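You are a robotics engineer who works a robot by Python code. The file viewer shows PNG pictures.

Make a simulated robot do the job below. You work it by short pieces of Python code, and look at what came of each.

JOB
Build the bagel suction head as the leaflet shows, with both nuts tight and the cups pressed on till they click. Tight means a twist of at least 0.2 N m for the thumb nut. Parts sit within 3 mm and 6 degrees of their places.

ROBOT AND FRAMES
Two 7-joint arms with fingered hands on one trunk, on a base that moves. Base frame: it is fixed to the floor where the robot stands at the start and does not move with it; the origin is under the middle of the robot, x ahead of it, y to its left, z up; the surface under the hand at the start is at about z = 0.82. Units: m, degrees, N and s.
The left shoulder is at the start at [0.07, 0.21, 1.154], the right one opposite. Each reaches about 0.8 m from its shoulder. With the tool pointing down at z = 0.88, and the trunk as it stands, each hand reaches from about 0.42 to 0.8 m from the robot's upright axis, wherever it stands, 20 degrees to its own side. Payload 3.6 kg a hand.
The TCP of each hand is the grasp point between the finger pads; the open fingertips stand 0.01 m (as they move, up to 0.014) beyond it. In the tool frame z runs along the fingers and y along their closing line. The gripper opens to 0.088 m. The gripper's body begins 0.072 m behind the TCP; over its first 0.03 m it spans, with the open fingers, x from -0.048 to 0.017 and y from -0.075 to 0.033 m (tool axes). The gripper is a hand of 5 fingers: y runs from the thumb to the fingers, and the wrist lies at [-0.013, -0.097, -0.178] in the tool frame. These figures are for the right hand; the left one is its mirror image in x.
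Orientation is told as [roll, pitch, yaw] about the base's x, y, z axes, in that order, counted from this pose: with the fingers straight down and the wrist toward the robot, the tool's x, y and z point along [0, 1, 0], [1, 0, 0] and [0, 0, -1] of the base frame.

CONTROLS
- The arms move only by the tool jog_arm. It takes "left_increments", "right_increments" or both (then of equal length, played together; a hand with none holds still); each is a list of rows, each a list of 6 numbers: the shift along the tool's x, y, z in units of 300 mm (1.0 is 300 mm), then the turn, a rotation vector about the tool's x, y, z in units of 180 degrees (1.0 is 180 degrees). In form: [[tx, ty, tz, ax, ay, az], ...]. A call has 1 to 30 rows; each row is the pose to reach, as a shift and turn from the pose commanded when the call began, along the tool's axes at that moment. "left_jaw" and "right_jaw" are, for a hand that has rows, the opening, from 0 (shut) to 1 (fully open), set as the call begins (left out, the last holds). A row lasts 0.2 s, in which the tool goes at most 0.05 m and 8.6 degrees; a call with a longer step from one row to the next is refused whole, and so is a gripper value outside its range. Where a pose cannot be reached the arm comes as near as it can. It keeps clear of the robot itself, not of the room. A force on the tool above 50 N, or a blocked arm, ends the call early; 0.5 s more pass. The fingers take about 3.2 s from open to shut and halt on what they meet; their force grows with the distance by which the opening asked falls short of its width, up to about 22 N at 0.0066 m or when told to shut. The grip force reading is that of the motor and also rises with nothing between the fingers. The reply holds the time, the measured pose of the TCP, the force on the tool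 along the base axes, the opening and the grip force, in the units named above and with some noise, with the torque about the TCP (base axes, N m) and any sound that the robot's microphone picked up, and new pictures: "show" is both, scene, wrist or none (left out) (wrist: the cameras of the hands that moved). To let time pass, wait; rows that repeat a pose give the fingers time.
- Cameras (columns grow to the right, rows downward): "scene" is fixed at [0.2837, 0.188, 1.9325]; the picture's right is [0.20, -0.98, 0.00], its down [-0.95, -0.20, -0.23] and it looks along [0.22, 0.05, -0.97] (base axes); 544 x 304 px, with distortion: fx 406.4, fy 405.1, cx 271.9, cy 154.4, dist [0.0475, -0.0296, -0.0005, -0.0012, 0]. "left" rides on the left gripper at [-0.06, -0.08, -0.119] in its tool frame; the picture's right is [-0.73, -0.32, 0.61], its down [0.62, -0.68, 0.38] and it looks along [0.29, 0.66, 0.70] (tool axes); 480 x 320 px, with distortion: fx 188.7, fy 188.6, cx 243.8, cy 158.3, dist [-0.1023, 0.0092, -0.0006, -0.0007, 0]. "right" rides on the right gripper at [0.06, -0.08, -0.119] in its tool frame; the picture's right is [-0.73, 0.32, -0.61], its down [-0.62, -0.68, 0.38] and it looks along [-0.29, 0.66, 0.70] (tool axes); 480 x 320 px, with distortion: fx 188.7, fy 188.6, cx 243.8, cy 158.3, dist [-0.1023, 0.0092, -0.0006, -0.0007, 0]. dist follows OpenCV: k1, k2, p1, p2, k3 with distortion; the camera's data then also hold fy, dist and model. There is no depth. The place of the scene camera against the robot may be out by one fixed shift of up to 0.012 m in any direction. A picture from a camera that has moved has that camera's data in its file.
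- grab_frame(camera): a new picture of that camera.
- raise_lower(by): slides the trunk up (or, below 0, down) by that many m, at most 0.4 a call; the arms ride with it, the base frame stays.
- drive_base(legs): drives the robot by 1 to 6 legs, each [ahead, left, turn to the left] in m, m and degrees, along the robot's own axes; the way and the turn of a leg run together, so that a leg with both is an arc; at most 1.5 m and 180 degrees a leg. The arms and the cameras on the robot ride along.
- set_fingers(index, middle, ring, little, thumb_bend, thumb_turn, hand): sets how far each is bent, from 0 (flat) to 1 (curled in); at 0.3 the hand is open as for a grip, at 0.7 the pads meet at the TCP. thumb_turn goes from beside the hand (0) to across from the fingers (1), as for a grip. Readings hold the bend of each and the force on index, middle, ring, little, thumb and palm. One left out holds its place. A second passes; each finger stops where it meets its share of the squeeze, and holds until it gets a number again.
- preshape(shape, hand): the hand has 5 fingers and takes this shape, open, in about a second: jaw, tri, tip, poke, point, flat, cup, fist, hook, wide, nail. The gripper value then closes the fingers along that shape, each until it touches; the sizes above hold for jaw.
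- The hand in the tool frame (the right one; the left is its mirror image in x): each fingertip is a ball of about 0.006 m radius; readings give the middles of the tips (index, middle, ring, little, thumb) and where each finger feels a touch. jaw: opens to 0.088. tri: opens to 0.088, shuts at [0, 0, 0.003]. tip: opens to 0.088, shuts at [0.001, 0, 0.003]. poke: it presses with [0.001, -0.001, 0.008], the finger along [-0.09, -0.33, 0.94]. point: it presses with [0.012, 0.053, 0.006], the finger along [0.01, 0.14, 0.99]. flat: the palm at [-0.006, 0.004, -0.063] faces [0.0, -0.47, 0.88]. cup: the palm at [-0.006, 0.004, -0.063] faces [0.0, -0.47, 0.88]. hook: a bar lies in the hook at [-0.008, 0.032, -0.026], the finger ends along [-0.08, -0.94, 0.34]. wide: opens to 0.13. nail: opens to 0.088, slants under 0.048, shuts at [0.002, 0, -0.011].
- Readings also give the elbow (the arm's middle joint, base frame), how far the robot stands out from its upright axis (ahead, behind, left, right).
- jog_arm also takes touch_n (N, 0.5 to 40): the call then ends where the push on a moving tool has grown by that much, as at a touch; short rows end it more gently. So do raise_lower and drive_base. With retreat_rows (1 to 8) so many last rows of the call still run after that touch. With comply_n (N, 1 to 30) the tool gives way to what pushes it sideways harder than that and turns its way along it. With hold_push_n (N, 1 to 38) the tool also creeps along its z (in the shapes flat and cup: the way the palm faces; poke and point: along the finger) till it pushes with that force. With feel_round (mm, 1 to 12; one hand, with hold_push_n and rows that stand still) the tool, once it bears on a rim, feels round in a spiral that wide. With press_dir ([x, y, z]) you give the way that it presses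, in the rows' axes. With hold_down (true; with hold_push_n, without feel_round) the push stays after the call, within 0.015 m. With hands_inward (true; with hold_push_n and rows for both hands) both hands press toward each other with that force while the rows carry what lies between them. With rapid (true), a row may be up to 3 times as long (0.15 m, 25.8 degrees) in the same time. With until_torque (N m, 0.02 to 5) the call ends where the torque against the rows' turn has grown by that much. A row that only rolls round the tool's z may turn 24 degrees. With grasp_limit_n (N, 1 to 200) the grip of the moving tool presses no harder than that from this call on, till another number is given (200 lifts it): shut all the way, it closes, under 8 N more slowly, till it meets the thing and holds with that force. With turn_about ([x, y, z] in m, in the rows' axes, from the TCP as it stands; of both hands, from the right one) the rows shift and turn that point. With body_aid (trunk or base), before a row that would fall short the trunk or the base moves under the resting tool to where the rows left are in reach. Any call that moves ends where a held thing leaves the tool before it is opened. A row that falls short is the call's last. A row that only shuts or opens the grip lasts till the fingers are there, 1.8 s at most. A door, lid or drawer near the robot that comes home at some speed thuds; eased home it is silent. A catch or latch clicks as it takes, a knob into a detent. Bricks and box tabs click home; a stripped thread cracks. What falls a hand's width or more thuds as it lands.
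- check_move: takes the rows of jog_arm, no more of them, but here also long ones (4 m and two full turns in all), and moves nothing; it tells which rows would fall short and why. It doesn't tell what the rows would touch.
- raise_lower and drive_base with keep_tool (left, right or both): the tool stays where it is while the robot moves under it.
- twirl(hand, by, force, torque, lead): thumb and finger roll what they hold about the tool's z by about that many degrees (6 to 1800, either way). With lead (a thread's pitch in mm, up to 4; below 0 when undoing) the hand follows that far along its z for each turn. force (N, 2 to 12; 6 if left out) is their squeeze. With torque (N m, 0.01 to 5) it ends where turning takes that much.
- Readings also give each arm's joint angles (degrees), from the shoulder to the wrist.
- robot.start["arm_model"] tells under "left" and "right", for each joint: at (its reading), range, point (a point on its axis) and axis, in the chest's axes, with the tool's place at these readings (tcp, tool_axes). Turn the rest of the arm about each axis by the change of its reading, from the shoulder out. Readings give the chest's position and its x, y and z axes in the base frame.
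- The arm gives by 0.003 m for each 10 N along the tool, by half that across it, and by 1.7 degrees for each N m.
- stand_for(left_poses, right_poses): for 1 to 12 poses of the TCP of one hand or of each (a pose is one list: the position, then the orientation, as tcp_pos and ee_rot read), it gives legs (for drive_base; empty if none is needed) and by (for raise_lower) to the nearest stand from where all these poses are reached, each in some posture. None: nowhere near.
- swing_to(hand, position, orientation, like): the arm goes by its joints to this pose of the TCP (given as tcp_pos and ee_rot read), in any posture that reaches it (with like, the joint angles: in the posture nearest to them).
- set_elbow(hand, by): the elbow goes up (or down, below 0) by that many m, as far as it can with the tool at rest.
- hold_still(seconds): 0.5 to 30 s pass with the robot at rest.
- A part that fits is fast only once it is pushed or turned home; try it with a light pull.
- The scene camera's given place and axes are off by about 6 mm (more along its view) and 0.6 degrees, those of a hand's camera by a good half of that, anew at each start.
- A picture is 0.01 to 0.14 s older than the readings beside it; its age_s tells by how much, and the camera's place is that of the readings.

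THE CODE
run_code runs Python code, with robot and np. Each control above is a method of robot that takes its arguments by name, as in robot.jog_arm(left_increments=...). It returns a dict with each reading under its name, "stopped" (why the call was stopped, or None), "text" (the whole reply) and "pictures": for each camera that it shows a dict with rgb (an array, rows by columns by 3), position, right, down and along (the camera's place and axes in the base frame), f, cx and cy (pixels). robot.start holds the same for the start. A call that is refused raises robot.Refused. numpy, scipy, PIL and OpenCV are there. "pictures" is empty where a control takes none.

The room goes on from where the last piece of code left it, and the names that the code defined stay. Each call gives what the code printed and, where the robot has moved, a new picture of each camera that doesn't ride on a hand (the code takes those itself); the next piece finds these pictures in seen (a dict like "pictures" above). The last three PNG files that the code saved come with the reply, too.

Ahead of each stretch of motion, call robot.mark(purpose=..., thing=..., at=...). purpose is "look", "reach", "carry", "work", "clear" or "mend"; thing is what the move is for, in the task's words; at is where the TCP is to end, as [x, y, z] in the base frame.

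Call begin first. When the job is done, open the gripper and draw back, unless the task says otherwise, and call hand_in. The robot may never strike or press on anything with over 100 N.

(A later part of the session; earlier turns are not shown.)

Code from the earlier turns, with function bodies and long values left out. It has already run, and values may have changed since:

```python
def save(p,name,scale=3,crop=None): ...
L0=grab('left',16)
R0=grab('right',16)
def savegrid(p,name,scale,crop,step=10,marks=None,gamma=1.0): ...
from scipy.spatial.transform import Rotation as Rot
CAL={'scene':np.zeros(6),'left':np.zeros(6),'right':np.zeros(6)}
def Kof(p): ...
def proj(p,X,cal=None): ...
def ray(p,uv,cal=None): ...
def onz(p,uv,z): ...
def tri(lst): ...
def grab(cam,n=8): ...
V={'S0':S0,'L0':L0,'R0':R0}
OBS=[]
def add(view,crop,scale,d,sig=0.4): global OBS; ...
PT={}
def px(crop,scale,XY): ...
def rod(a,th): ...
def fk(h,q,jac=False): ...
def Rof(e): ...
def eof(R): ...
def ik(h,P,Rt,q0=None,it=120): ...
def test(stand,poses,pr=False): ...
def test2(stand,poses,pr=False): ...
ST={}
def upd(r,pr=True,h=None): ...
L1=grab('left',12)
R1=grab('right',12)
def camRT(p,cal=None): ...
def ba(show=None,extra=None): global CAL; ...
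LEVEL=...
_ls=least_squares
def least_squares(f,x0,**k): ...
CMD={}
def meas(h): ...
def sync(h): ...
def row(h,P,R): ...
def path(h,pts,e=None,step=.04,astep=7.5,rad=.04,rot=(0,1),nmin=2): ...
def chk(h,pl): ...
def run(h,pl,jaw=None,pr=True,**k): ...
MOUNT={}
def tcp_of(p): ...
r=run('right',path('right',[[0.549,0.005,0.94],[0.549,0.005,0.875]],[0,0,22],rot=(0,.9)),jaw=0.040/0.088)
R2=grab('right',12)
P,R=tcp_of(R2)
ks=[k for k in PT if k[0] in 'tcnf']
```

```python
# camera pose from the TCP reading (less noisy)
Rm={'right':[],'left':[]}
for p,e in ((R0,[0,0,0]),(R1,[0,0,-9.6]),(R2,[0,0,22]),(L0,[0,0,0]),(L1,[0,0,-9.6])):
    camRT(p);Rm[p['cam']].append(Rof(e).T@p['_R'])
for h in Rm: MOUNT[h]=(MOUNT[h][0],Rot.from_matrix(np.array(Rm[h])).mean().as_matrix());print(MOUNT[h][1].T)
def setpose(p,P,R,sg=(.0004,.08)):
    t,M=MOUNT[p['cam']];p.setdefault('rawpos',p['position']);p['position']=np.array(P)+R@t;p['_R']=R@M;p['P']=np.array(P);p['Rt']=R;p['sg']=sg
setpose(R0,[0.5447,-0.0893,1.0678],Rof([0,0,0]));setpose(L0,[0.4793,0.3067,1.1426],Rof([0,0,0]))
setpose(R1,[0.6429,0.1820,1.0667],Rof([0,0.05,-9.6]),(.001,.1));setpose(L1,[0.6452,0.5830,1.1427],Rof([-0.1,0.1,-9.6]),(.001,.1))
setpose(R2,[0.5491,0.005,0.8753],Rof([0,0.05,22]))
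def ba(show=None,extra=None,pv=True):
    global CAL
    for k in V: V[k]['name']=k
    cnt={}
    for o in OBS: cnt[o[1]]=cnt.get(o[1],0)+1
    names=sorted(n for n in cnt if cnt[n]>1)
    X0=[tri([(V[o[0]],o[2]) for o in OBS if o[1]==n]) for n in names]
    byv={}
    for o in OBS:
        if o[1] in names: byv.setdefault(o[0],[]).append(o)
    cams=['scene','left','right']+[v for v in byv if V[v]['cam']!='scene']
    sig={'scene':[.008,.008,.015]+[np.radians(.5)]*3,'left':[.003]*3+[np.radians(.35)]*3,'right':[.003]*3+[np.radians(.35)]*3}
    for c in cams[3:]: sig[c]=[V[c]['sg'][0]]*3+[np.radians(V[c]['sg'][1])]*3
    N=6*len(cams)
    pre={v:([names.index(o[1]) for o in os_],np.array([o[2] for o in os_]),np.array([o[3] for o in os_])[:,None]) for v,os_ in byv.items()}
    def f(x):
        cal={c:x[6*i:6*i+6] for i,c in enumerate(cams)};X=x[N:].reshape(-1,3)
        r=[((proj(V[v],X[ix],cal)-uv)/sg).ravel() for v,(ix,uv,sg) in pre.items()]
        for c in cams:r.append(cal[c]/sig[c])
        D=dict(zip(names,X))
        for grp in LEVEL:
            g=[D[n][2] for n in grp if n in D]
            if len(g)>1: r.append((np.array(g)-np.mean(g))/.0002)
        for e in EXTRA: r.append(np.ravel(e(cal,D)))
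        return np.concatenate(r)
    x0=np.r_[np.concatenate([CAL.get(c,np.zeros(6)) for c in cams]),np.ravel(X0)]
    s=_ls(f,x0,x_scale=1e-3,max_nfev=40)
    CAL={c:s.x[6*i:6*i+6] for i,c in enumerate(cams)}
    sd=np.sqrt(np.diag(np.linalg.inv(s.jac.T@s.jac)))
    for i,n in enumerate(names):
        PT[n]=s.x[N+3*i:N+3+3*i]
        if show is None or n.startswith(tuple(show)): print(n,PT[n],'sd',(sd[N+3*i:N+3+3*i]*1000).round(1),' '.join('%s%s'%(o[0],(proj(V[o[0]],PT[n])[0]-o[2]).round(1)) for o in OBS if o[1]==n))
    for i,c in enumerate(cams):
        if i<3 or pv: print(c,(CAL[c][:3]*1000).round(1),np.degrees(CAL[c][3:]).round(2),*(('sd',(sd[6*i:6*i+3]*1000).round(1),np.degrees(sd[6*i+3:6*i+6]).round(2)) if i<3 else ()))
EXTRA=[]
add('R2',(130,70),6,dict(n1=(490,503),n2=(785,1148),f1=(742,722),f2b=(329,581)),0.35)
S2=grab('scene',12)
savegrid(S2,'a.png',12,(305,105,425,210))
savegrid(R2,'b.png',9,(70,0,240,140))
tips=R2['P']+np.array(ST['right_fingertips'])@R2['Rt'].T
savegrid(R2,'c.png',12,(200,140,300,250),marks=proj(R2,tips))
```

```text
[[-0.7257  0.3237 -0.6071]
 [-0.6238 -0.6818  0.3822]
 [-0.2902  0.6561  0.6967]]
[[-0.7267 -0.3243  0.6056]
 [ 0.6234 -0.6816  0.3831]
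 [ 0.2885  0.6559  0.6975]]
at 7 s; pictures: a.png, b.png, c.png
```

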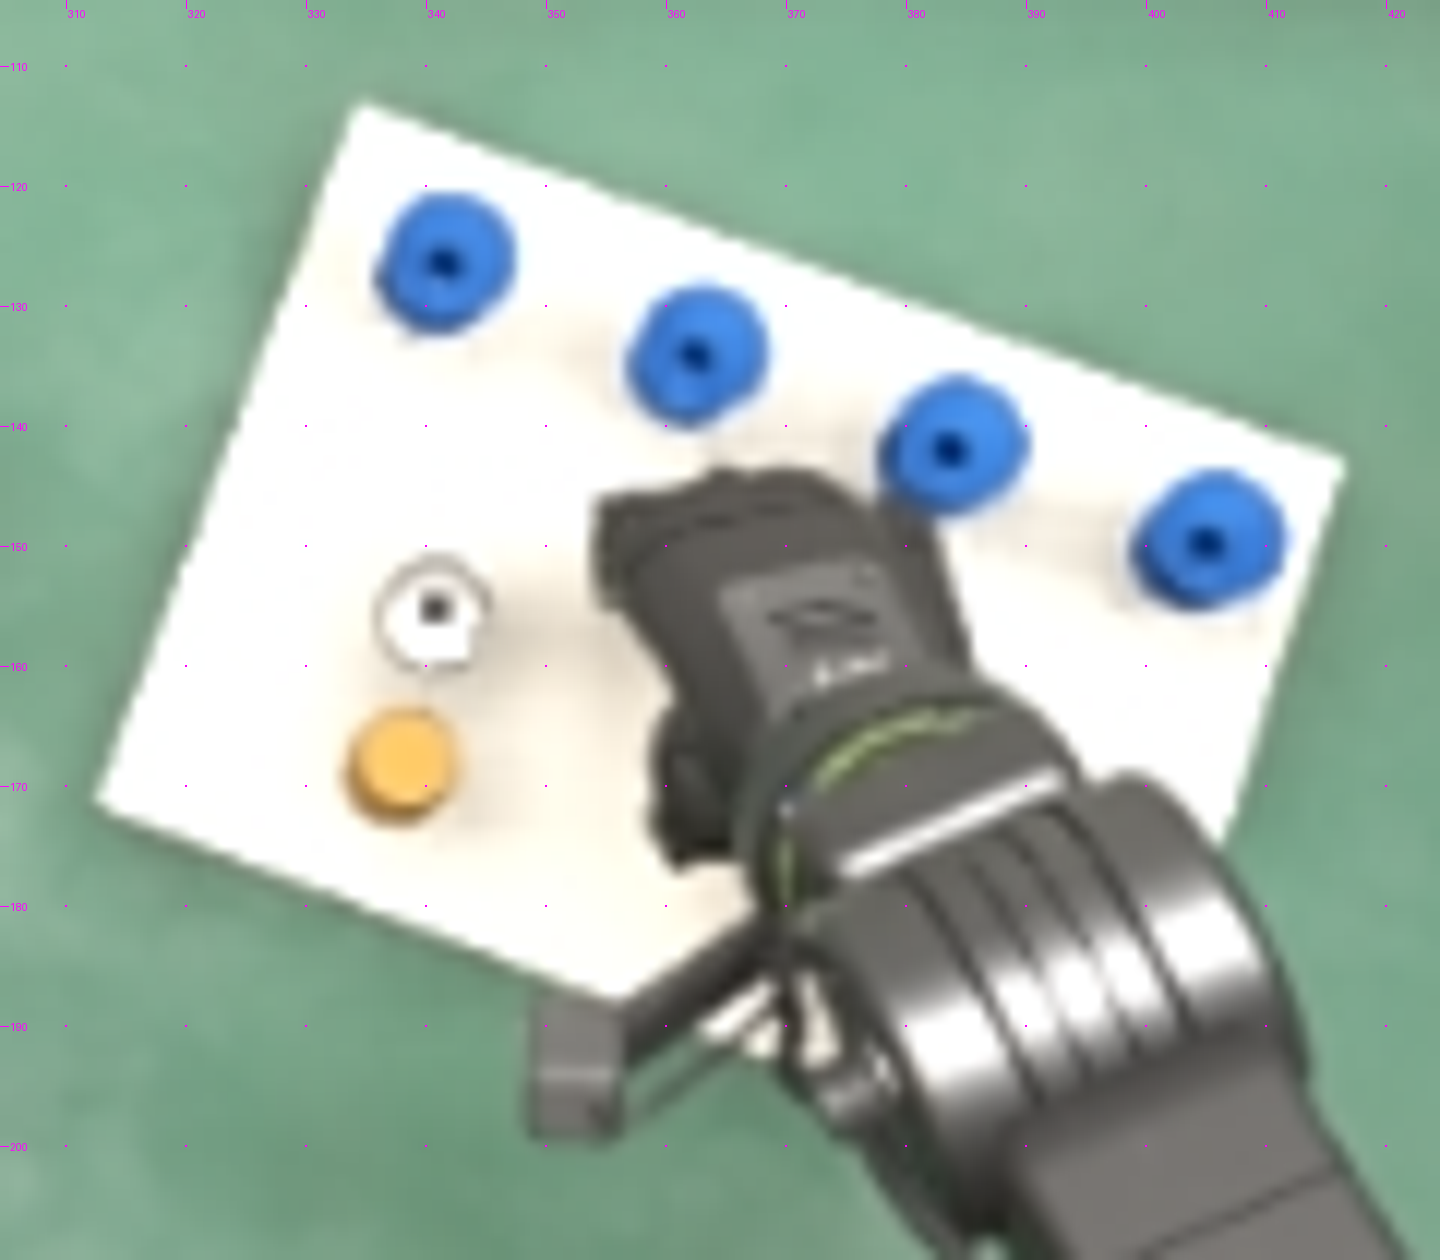

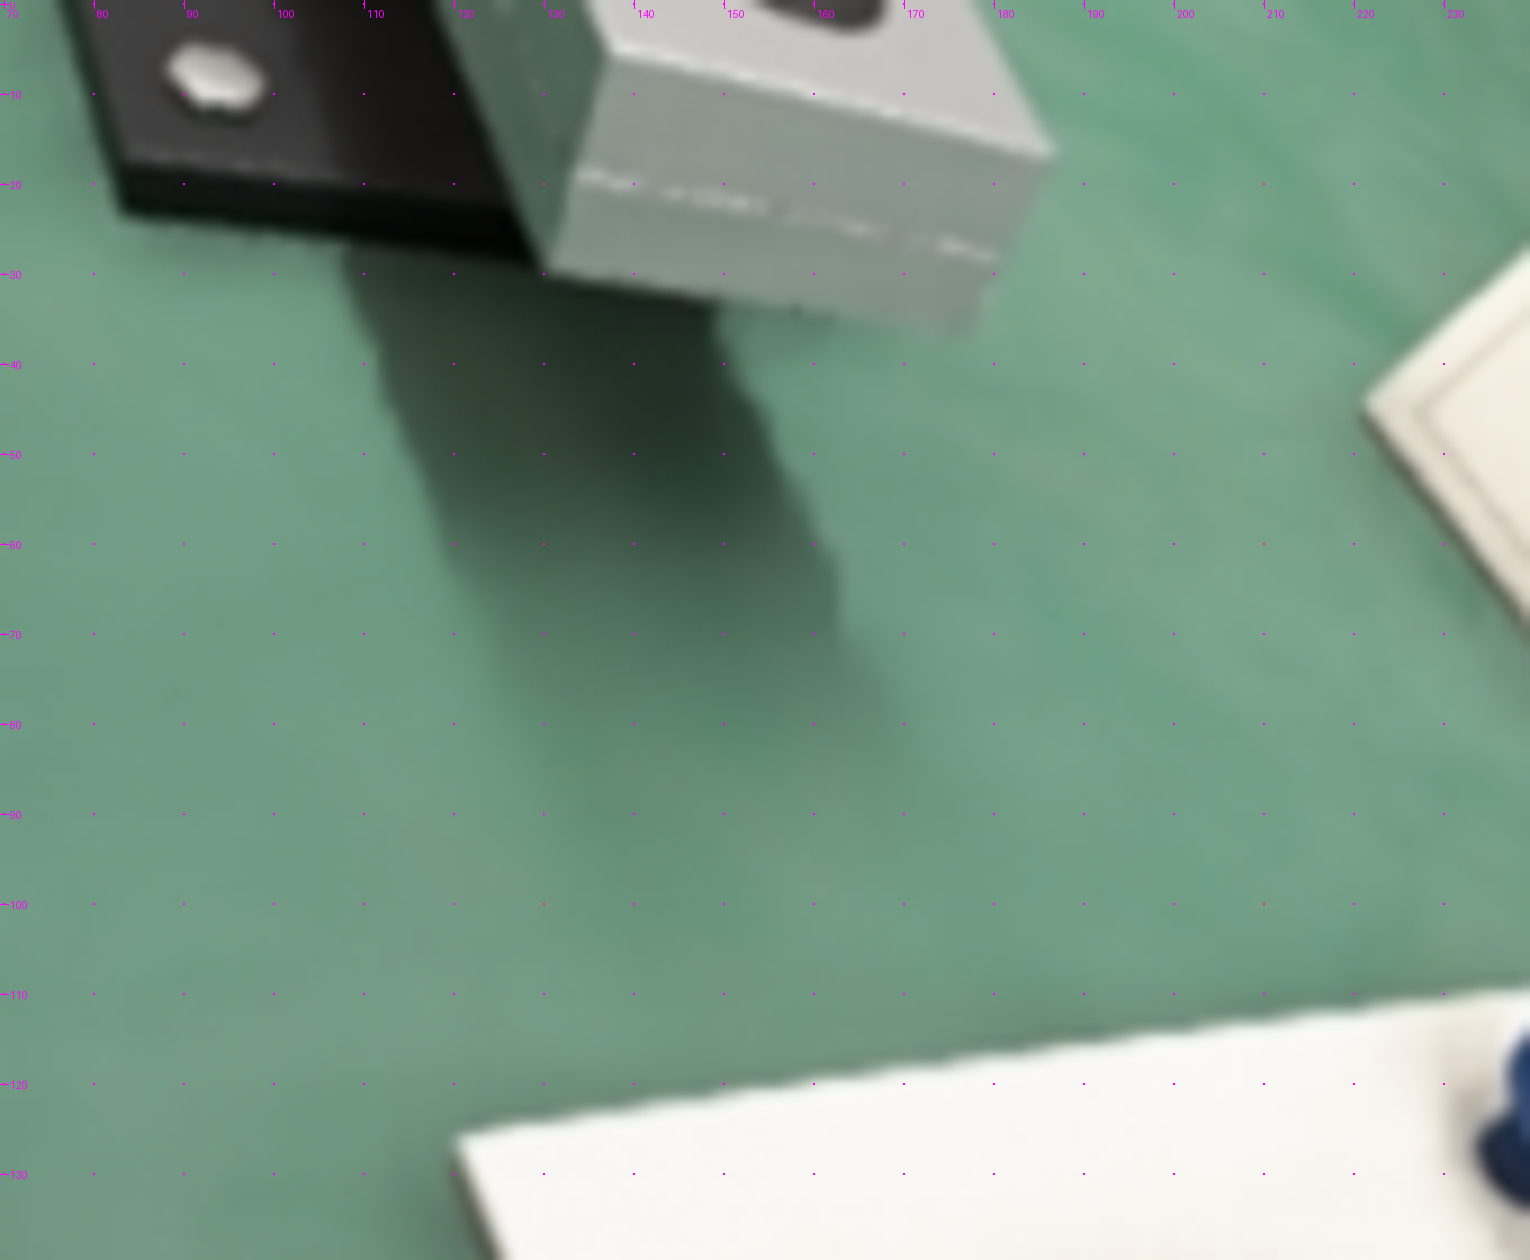

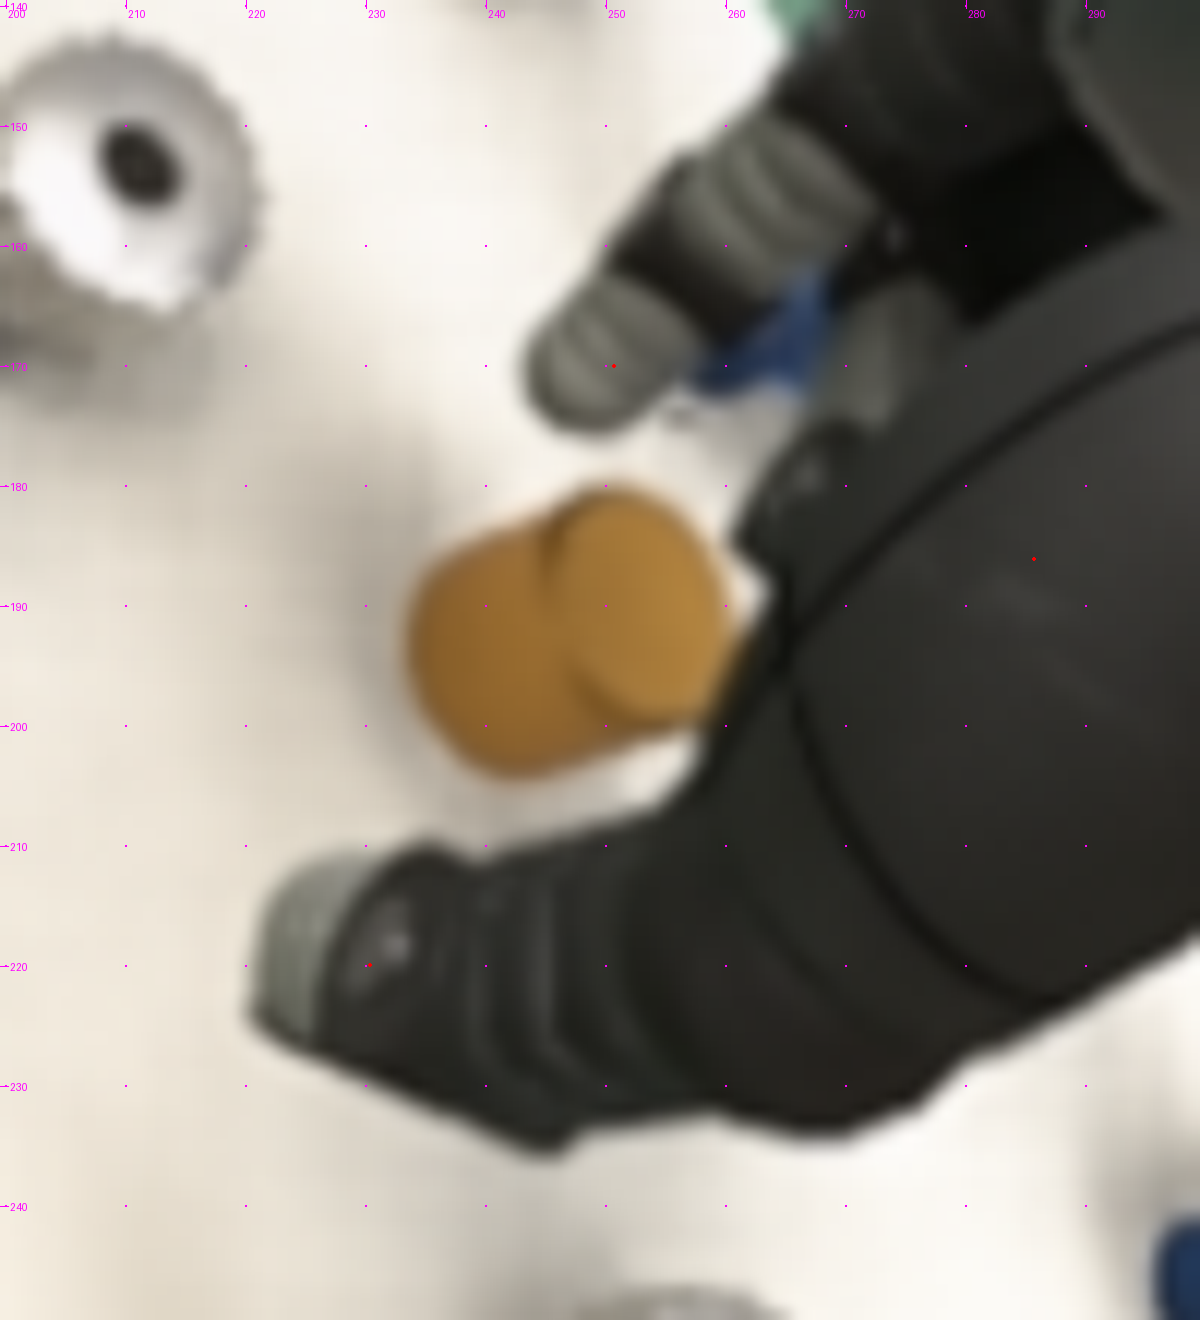

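```python
add('S0',(305,105),12,dict(f2b=(407,759)),0.3)
add('R2',(70,0),9,dict(boltR=(215,77),bNR=(612,52),bFR=(1062,156),tBL=(452,1137)),0.4)
TIPS=[('R2',tips[0],px((200,140),12,(602,362)),.7),('R2',tips[4],px((200,140),12,(352,950)),1.)]
def tipres(cal,D):
    return [(proj(V[v],X,{k:cal[k] for k in('scene','left','right')})[0]-uv)/s for v,X,uv,s in TIPS]
EXTRA=[tipres]
ba()
def circ(c,r,z=None,n=40):
    a=np.linspace(0,2*np.pi,n,endpoint=False);return np.c_[c[0]+r*np.cos(a),c[1]+r*np.sin(a),np.full(n,c[2] if z is None else z)]
zt=PT['tBL'][2]
M=np.vstack([circ(PT['f2b'],.0115),circ(PT['f2b'],.0115,zt),circ(PT['f1'],.0115),circ(PT['f1'],.0115,zt),circ(PT['n2'],.014,zt),circ(PT['n2'],.014,zt+.014),circ(PT['c4'],.015,zt+.036),circ(PT['c4'],.007,zt),circ(PT['c1'],.015,zt+.036),circ(PT['c1'],.007,zt)])
savegrid(R2,'a.png',8,(155,95,340,285),step=0,marks=proj(R2,M))
```

```text
bFL [0.6442 0.443  0.8915] sd [1.6 1.3 1.3] L0[-0.1  0. ] S0[-0.  0.] L1[ 0.  -0.1]
bFR [0.5995 0.1758 0.8916] sd [1.2 0.8 1.3] R0[0.  0.2] L0[0.2 0.2] S0[-0.1 -0.2] R1[-0.2 -0.2] R2[0.  0.2]
bNL [0.5942 0.4515 0.8916] sd [1.5 1.3 1.3] L0[-0.   0.2] S0[0.1 0.1] L1[-0.2 -0.1]
bNR [0.5502 0.1837 0.8915] sd [1.1 0.8 1.3] R0[-0.2  0.1] L0[ 0.1 -0.1] S0[-0.1 -0.2] R1[0.2 0.1] R2[ 0.1 -0.2]
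boltL [0.5699 0.376  0.8287] sd [1.4 1.2 1.5] L0[-0.1  0.1] R1[0. 0.] L1[-0.2  0. ] S0[0.1 0.1]
boltR [0.551  0.2633 0.8287] sd [1.3 1.  1.5] L0[ 0.2 -0. ] S0[-0.1 -0. ] R1[-0.2  0.1] R2[ 0.2 -0. ]
c1 [0.6465 0.0622 0.8519] sd [1.3 0.9 1.6] S0[-0.1  0.1] L0[-0.1 -0. ] R0[0.1 0.1]
c2 [0.6366 0.0031 0.8519] sd [1.3 0.8 1.6] S0[0.  0.1] L0[0.1 0.1] R0[ 0.1 -0.1] R1[-0.  -0.1]
c3 [ 0.6266 -0.0563  0.8519] sd [1.3 0.9 1.6] S0[-0.1 -0. ] L0[ 0. -0.] R0[ 0. -0.] R1[0.1 0. ]
c4 [ 0.6168 -0.1155  0.8519] sd [1.3 1.  1.6] S0[-0.  -0.1] L0[ 0.1 -0.1] R0[-0.2  0.1] R1[ 0.  -0.1]
f1 [ 0.5857 -0.0084  0.8454] sd [1.2 0.7 1.6] S0[-0.  -0.3] L0[-0.1 -0. ] R0[-0.  -0.1] R1[0.1 0.1] R2[-0.2  0.1]
f2 [0.5487 0.0034 0.8453] sd [1.2 0.8 1.6] S0[-0.  -0.1] L0[-0.1  0.2] R0[-0.1 -0. ] R1[0.3 0.1]
f2b [0.5329 0.0499 0.8457] sd [1.6 0.8 2.6] R2[-0. -0.] S0[ 0. -0.]
gFL [0.6769 0.7846 0.8331] sd [2.3 2.4 2.3] L1[ 0.1 -0.3] S0[-0.2  0.1]
gFR [0.6314 0.5156 0.8331] sd [1.8 1.5 2.3] L1[-0.   0.1] S0[ 0.1 -0. ]
gH1 [0.6471 0.7636 0.8331] sd [2.2 2.3 2.3] L1[-0.  0.] S0[0. 0.]
gH2 [0.6414 0.7287 0.8331] sd [2.2 2.2 2.3] L1[ 0.1 -0. ] S0[-0. -0.]
gH3 [0.6355 0.6939 0.8331] sd [2.1 2.1 2.3] L1[-0.  0.] S0[0. 0.]
gH4 [0.6223 0.6147 0.8331] sd [1.9 1.8 2.3] L1[-0. -0.] S0[0. 0.]
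gH5 [0.6164 0.58   0.8331] sd [1.8 1.7 2.3] L1[-0.1  0.1] S0[0.1 0. ]
gH6 [0.6106 0.5454 0.8331] sd [1.8 1.6 2.3] L1[-0.3 -0. ] S0[0.1 0.2]
gNL [0.6255 0.7923 0.8331] sd [2.3 2.4 2.3] L1[-0.  -0.1] S0[-0.  0.]
gNR [0.5807 0.5235 0.8331] sd [1.7 1.5 2.3] L1[0.4 0.3] S0[-0.  -0.5]
kFR [0.7395 0.4985 0.8446] sd [2.1 1.5 3.1] L1[-0.1 -0.1] S0[-0.   0.1]
kH2 [0.7247 0.5615 0.8446] sd [2.2 1.7 3.1] L1[0. 0.] S0[ 0. -0.]
kN2 [0.744  0.6751 0.8564] sd [2.5 2.3 3.4] L1[0.  0.1] S0[ 0.1 -0.1]
kN3 [0.7305 0.5963 0.8564] sd [2.3 1.9 3.4] L1[ 0.1 -0. ] S0[-0. -0.]
kN4 [0.7194 0.5271 0.8564] sd [2.2 1.6 3.4] L1[0.1 0.1] S0[ 0.  -0.1]
n1 [0.5694 0.0488 0.8413] sd [1.2 0.7 1.5] S0[0.1 0.1] L0[-0.1  0.1] R0[-0.  -0.2] R1[0.1 0. ] R2[-0.  0.]
n2 [ 0.5446 -0.0662  0.8413] sd [1.2 0.8 1.5] S0[0.  0.1] L0[ 0.  -0.1] R0[-0.1 -0. ] R1[-0.  -0.2] R2[-0.  0.]
pR [0.5786 0.2048 0.8915] sd [1.2 0.9 1.3] R0[-0.1 -0.1] L0[-0.  -0.3] R1[-0.   0.1]
sLb [0.6098 0.3877 0.8916] sd [1.4 1.2 1.3] L0[0.1 0.1] R1[-0. -0.] L1[-0.1 -0. ]
sLt [0.61   0.3878 0.9222] sd [1.4 1.2 1.6] R1[-0.  0.] L1[-0. -0.]
sRb [0.5849 0.2396 0.8916] sd [1.3 1.  1.3] R0[-0.   0.2] L0[-0.2 -0. ]
slotL [0.6072 0.3727 0.8915] sd [1.4 1.1 1.3] L0[-0.1  0.1] R1[0. 0.] L1[0.1 0. ] S0[-0.  -0.1]
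slotR [0.5875 0.2544 0.8916] sd [1.2 0.9 1.3] L0[ 0.2 -0. ] S0[-0.1  0.3] R1[ 0.  -0.2]
tBL [0.513  0.1146 0.8225] sd [1.1 0.8 1.5] S0[0.3 0.3] L0[-0.1 -0.4] R0[-0.1 -0.1] R1[-0.2 -0.2] R2[-0.1 -0.1]
tBR [ 0.4733 -0.1232  0.8225] sd [1.2 1.  1.5] S0[-0.   0.1] R0[ 0.  -0.1]
tTL [0.6919 0.0854 0.8225] sd [1.4 0.9 1.5] S0[-0.1  0.2] L0[-0.2  0.2] R0[0.4 0.1] R1[-0.  0.]
tTR [ 0.6521 -0.1531  0.8225] sd [1.4 1.1 1.5] S0[0. 0.] R0[ 0.1 -0.2] R1[-0.1  0.2]
scene [ 2.6 -2.  19.1] [-0.18  0.25 -0.19] sd [3.7 4.6 2.6] [0.24 0.19 0.14]
left [ 0.2 -4.4 -0.6] [ 0.1  -0.01 -0.76] sd [1.6 1.5 1.7] [0.19 0.18 0.15]
right [-2.5  1.2 -3.4] [-0.2   0.07  0.22] sd [0.6 0.8 1.6] [0.16 0.13 0.13]
L0 [ 0.  -0.1  0.1] [-0.03 -0.01  0.04]
R0 [-0.   0.1 -0.1] [-0.01 -0.01  0.02]
R1 [ 0.3 -0.2  0.5] [-0.03  0.01  0.01]
L1 [ 0.1  0.3 -0.2] [ 0.01  0.01 -0.01]
R2 [-0.1  0.  -0.1] [ 0.03  0.01 -0.05]
at 7 s; pictures: a.png
```

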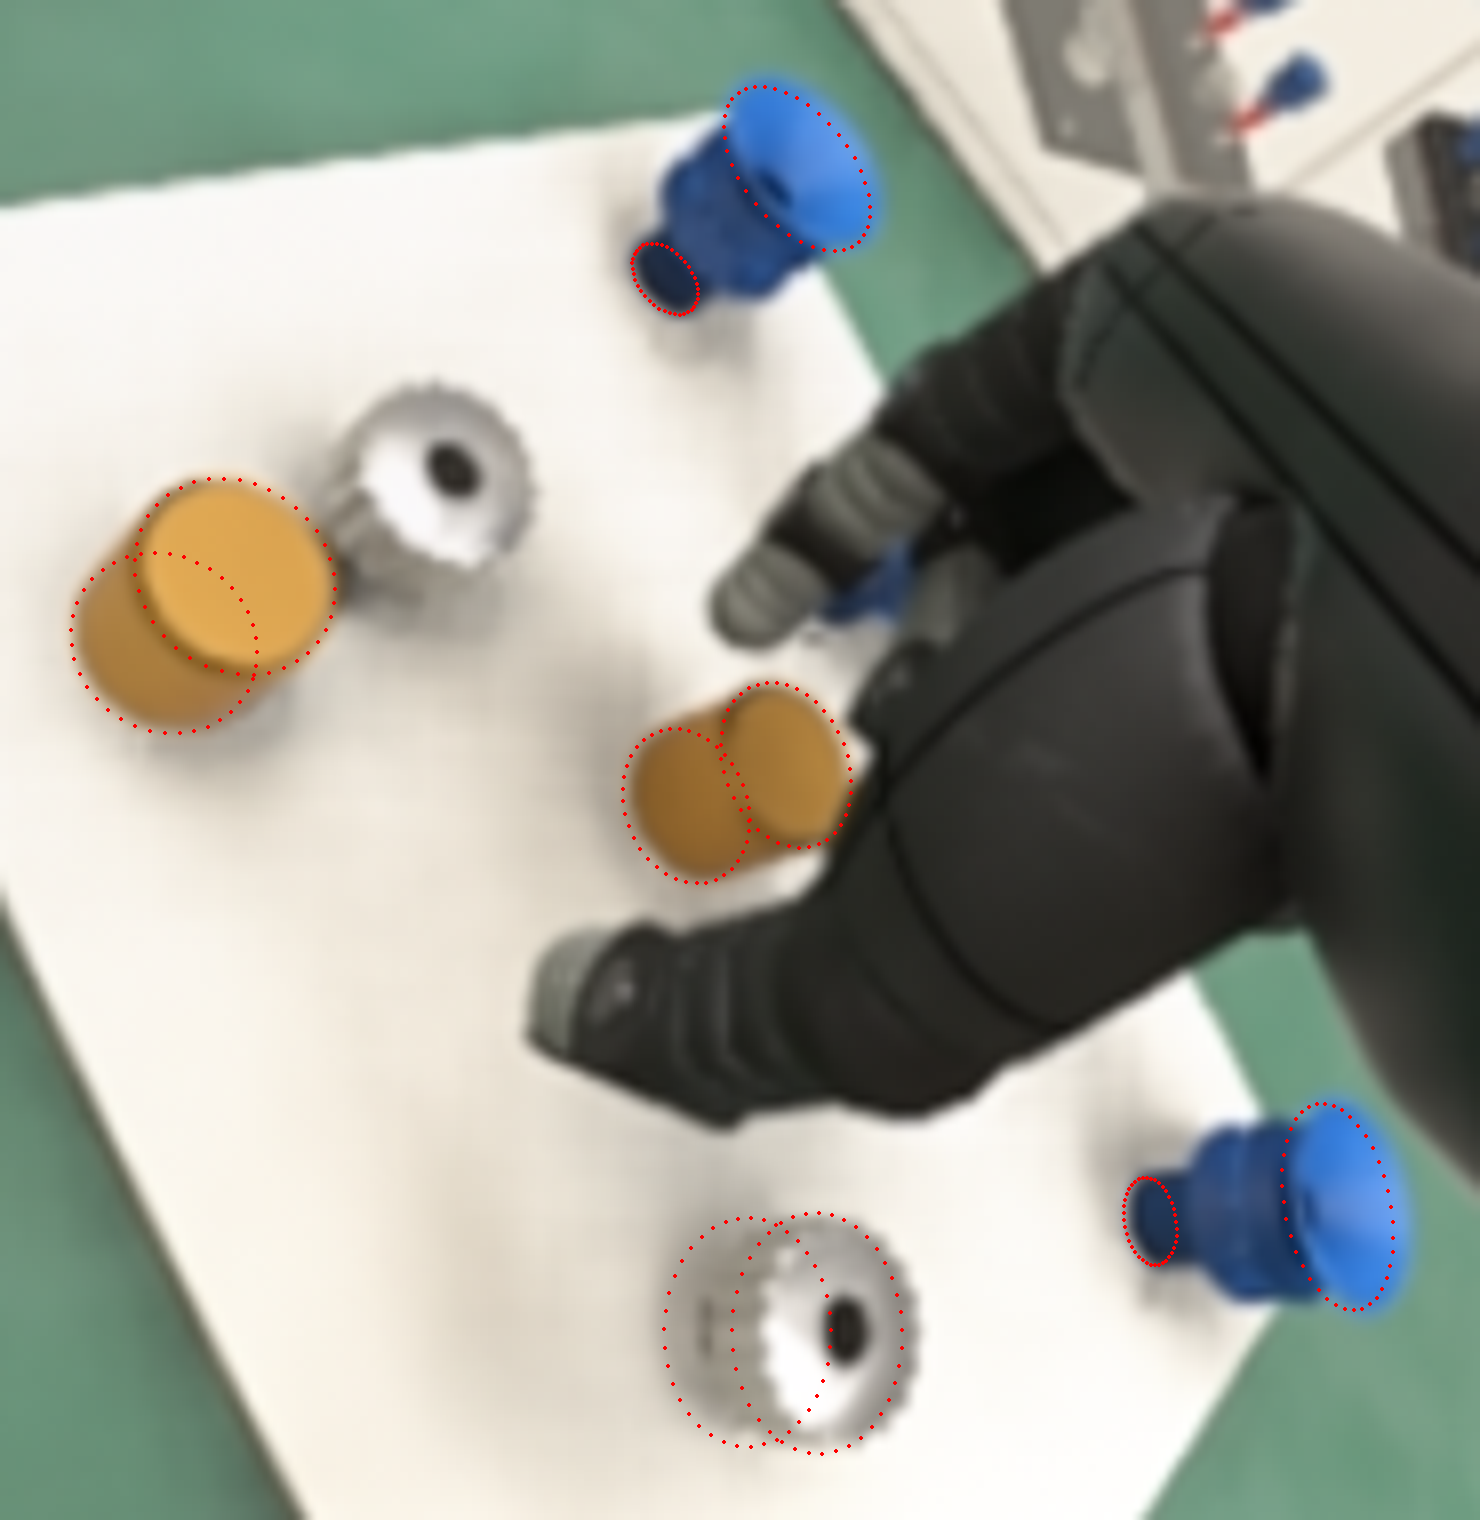

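```python
def look(h,name=None,n=10,free=True):
    p=grab(h,n);camRT(p);Pc,Rc=tcp_of(p);P,R=meas(h)
    if free: P=.5*P+.35*CMD[h][0]+.15*Pc;R=Rot.from_matrix(np.array([R,CMD[h][1],Rc])).mean().as_matrix()
    else: P=.8*P+.2*Pc;R=Rot.from_matrix(np.array([R,Rc])).mean().as_matrix()
    setpose(p,P,R);p['tips']=P+np.array(ST[h+'_fingertips'])@R.T;p['tt']=np.array(ST[h+'_fingertips'])
    if name: V[name]=p
    return p
def around(p,X,w=50,hh=None):
    u=proj(p,X)[0].round().astype(int);hh=hh or w
    return (max(0,u[0]-w),max(0,u[1]-hh),min(p['rgb'].shape[1],u[0]+w),min(p['rgb'].shape[0],u[1]+hh))
t,d=ray(R2,[(261,184),(268,172)]);tt=R2['Rt'].T@(t-R2['P']);dd=d@R2['Rt']
print('middle finger',tt+dd*((-0.008-tt[0])/dd[:,0])[:,None])
g=np.array([0.5330,0.0498,0.8425])
robot.mark(purpose='reach',thing='filter',at=list(g))
r=run('right',path('right',[g+[0,0,.03],g],[0,0,-55],rot=(0,.72),rad=.012,astep=8.4))
R3=look('right','R3')
M=np.vstack([circ(PT['f2b'],.0113),circ(PT['f2b'],.0113,zt),R3['tips']])
savegrid(R3,'a.png',10,around(R3,g,55),marks=proj(R3,M));save(R3,'b.png',3)
```

```text
middle finger [[-0.008   0.0091 -0.0097]
 [-0.008   0.0208 -0.0142]]
t 11.2 stopped: None | right joints allow a turn about the tool's z of: [100.0, -80.0]
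  right [0.5316, 0.0514, 0.8443] [-0.2, 0.2, -54.6] F [-0.8, 0.3, 0.1] T [0.01, -0.02, -0.01] w 0.0383 gf 0.0 ff [0.1, 0.0, 0.0, 0.0, 0.1, 0.0] q [106.9, 40.6, -138.3, 123.1, -130.0, 77.6, -41.2]
   err mm [-1.4  1.6  1.8] deg [0.05 0.28 0.4 ]
at 11 s; pictures: scene, a.png, b.png
```

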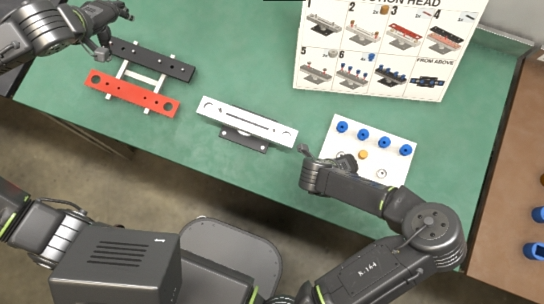

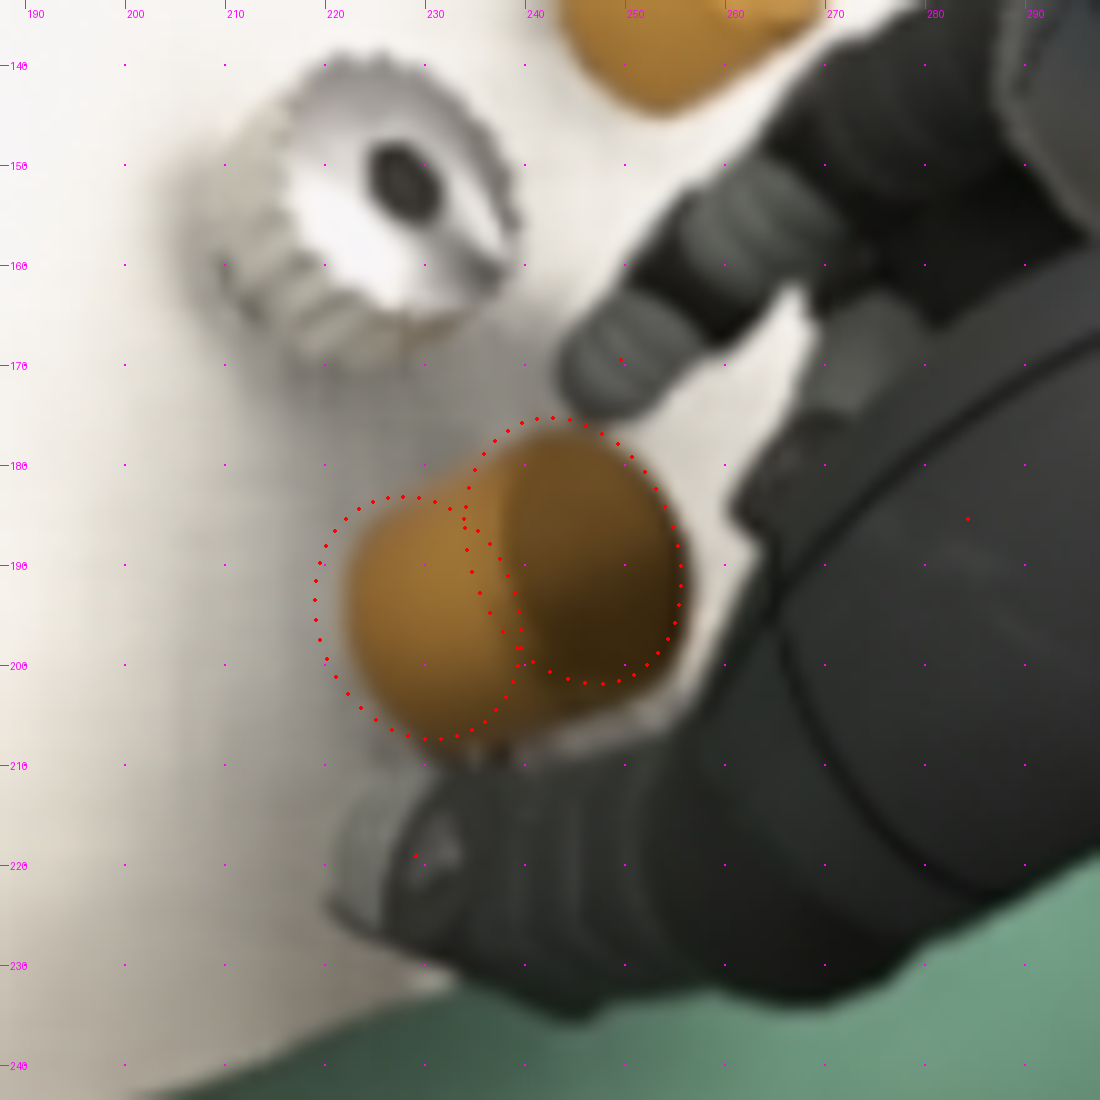

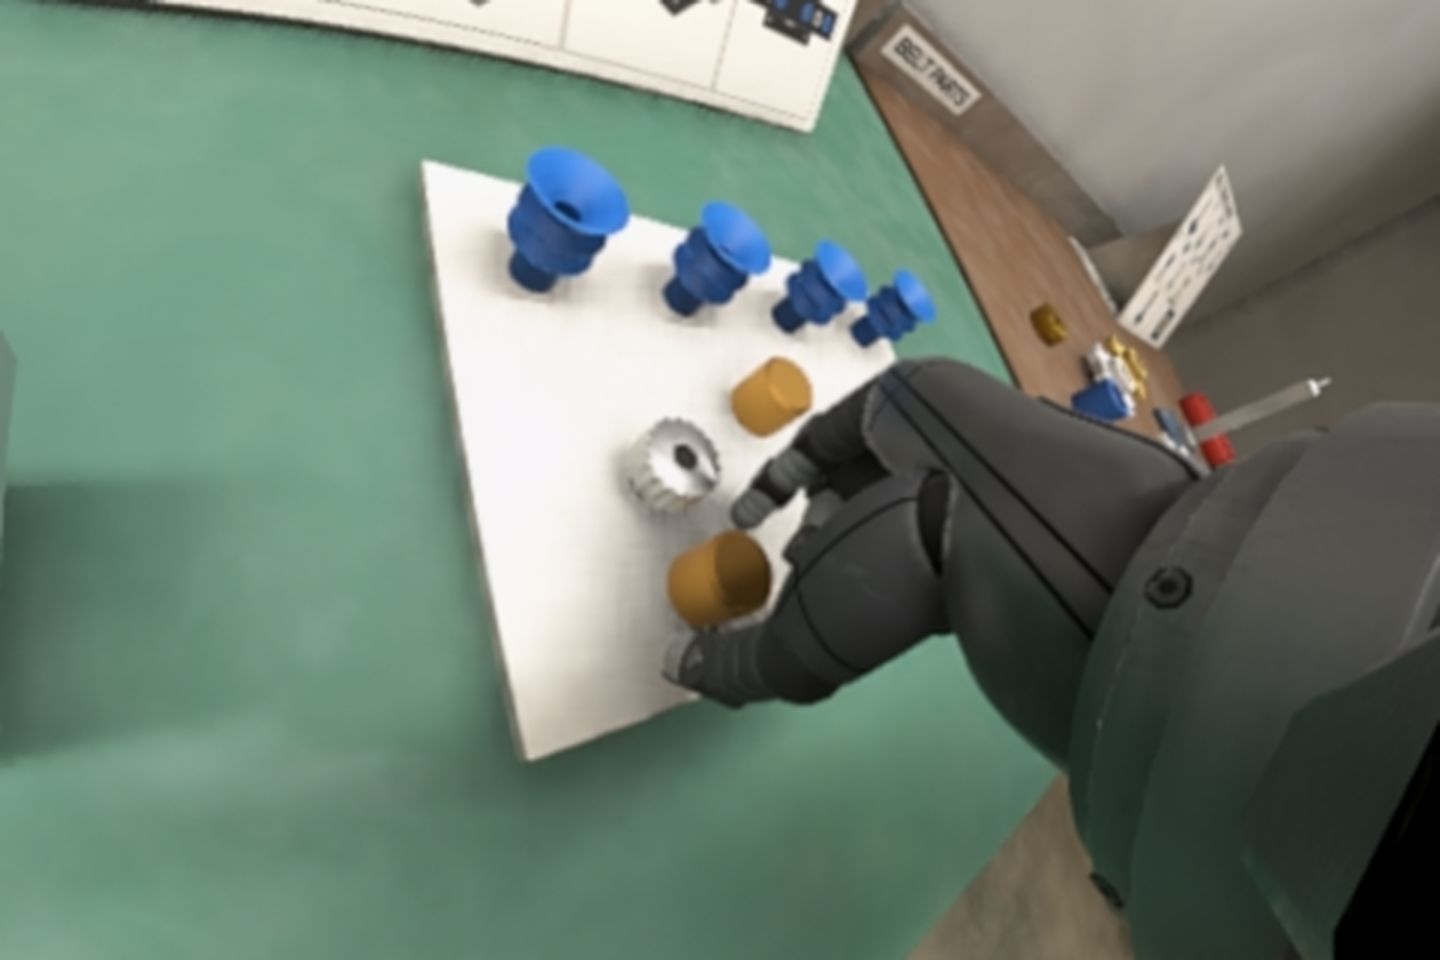

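```python
print(R3['rawpos']-R3['Rt']@MOUNT['right'][0],ST['chest position'],ST['chest axes'])
setpose(R3,*meas('right'),(.0006,.1))
ks=['tTL','tBL','n1','f1','f2b','c1','c2','c3','c4']
M=np.vstack([circ(PT['f2b'],.0113),circ(PT['f2b'],.0113,zt),R3['tips'],[PT[k] for k in ks]])
savegrid(R3,'a.png',7,(130,40,320,262),marks=proj(R3,M))
```

```text
[0.5315 0.0504 0.8426] [0.1233, 0.3604, 1.153] [[0.9861, -0.1664, -0.0024], [0.1664, 0.9861, -0.0005], [0.0024, 0.0001, 1.0]]
at 11 s; pictures: a.png
```

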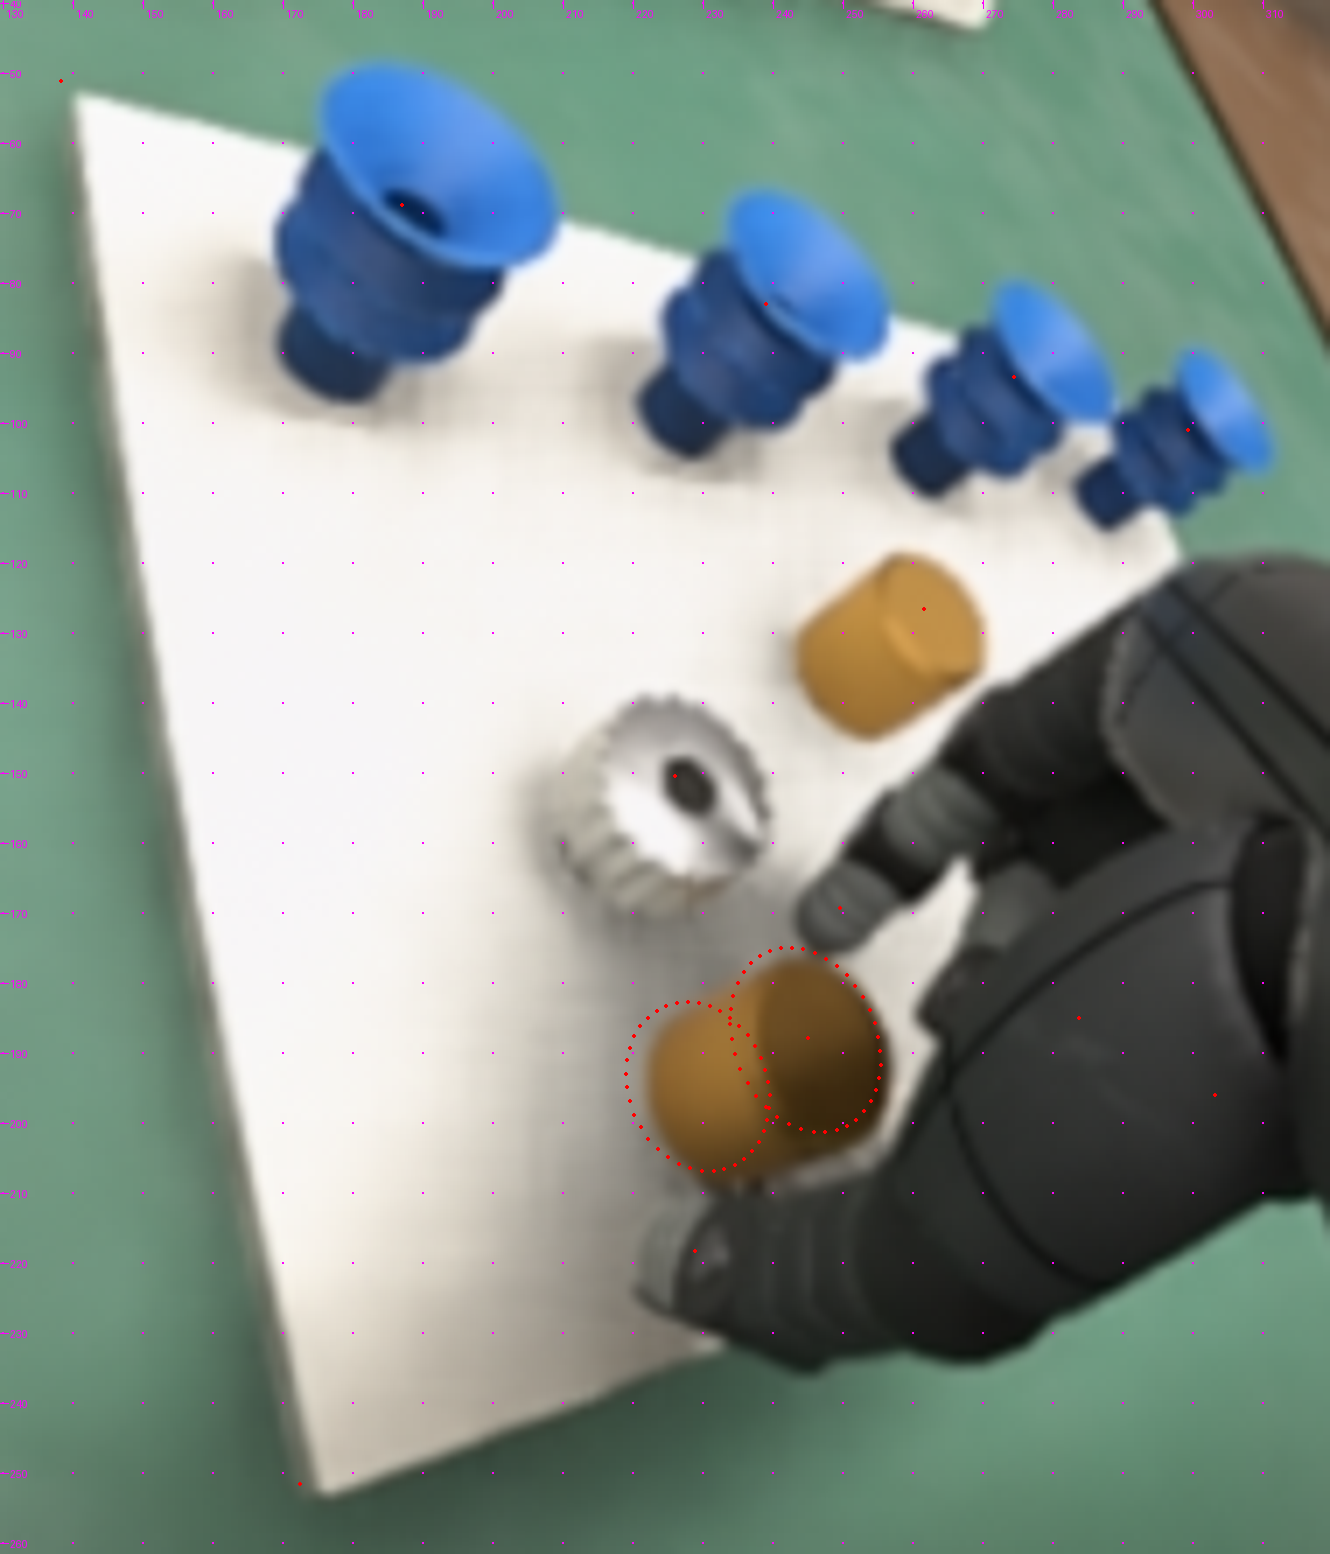

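```python
add('R3',(130,40),7,dict(tTL=(73,91),tBL=(318,1500),n1=(690,786),f1=(932,616),f2b=(824,1050)),0.35)
R3['sg']=(.001,.2)
ba(show=['f','n','p','s','tBL','c1'])
def intool(p,X):
    # point in the tool frame, with this view's own correction
    v=CAL.get(p.get('name'),np.zeros(6));Rv=Rot.from_rotvec(v[3:]).as_matrix();o=p['position']+p['_R'][:,2]*.15
    P=o+Rv@(p['P']-o)+v[:3];R=Rv@p['Rt'];return (np.array(X)-P)@R
print(intool(R3,PT['f2b']))
```

```text
c1 [0.6454 0.0625 0.8529] sd [1.  0.8 1.4] S0[-0.1  0.1] L0[-0.1 -0. ] R0[0.1 0.1]
f1 [ 0.5849 -0.0081  0.8462] sd [0.8 0.6 1.2] S0[-0.  -0.3] L0[-0.2 -0. ] R0[ 0.1 -0.1] R1[ 0.1 -0. ] R2[-0.2  0.1] R3[0.1 0.1]
f2 [0.5477 0.0036 0.8462] sd [0.8 0.7 1.2] S0[-0.  -0.1] L0[-0.1  0.2] R0[-0.  0.] R1[0.3 0.1]
f2b [0.5318 0.0502 0.847 ] sd [0.7 0.6 1.2] R2[-0. -0.] S0[0. 0.] R3[ 0. -0.]
n1 [0.5683 0.0491 0.8426] sd [0.7 0.6 1.2] S0[0.1 0.1] L0[-0.   0.1] R0[-0.  -0.2] R1[0.2 0.1] R2[ 0.1 -0. ] R3[-0.1  0.1]
n2 [ 0.5436 -0.0658  0.8426] sd [0.8 0.7 1.2] S0[-0.   0.1] L0[ 0.  -0.2] R0[-0.1 -0. ] R1[-0.1 -0.1] R2[0. 0.]
pR [0.5776 0.205  0.8924] sd [0.9 0.8 1.1] R0[-0.1 -0.1] L0[-0.1 -0.3] R1[-0.   0.1]
sLb [0.6087 0.3879 0.8924] sd [1.1 1.1 1.1] L0[0.1 0.1] R1[-0. -0.] L1[-0.1 -0. ]
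sLt [0.609  0.388  0.9231] sd [1.1 1.1 1.4] R1[-0.  0.] L1[-0. -0.]
sRb [0.5839 0.2398 0.8924] sd [1.  0.9 1.1] R0[-0.   0.1] L0[-0.2 -0. ]
slotL [0.6061 0.3729 0.8924] sd [1.1 1.  1.1] L0[-0.2  0.1] R1[0. 0.] L1[0.1 0. ] S0[-0.  -0.1]
slotR [0.5865 0.2546 0.8924] sd [0.9 0.9 1.1] L0[ 0.2 -0. ] S0[-0.1  0.2] R1[ 0.1 -0.2]
tBL [0.5118 0.1148 0.8236] sd [0.8 0.7 1.2] S0[0.3 0.3] L0[-0.1 -0.4] R0[-0.2 -0. ] R1[-0.2 -0.1] R2[-0.2 -0.1] R3[-0.  -0.1]
scene [ 2.5 -1.9 18.3] [-0.21  0.23 -0.2 ] sd [3.7 4.5 2.5] [0.24 0.19 0.14]
left [-0.3 -4.  -1.6] [ 0.07  0.02 -0.77] sd [1.6 1.5 1.5] [0.19 0.18 0.15]
right [-2.6  0.8 -4.6] [-0.25  0.05  0.18] sd [0.6 0.7 1.2] [0.15 0.13 0.13]
L0 [ 0.  -0.1  0.1] [-0.03 -0.02  0.04]
R0 [-0.  0. -0.] [-0.02 -0.01  0.03]
R1 [ 0.1 -0.5  0.4] [-0.04  0.01  0.01]
L1 [-0.   0.2 -0.2] [ 0.01  0.01 -0.01]
R2 [-0.1  0.1  0. ] [ 0.03  0.02 -0.04]
R3 [ 0.8  0.2 -0.4] [-0.   -0.05 -0.04]
[-0.0013  0.0008 -0.0031]
at 11 s; pictures: none, as the robot has not moved
```

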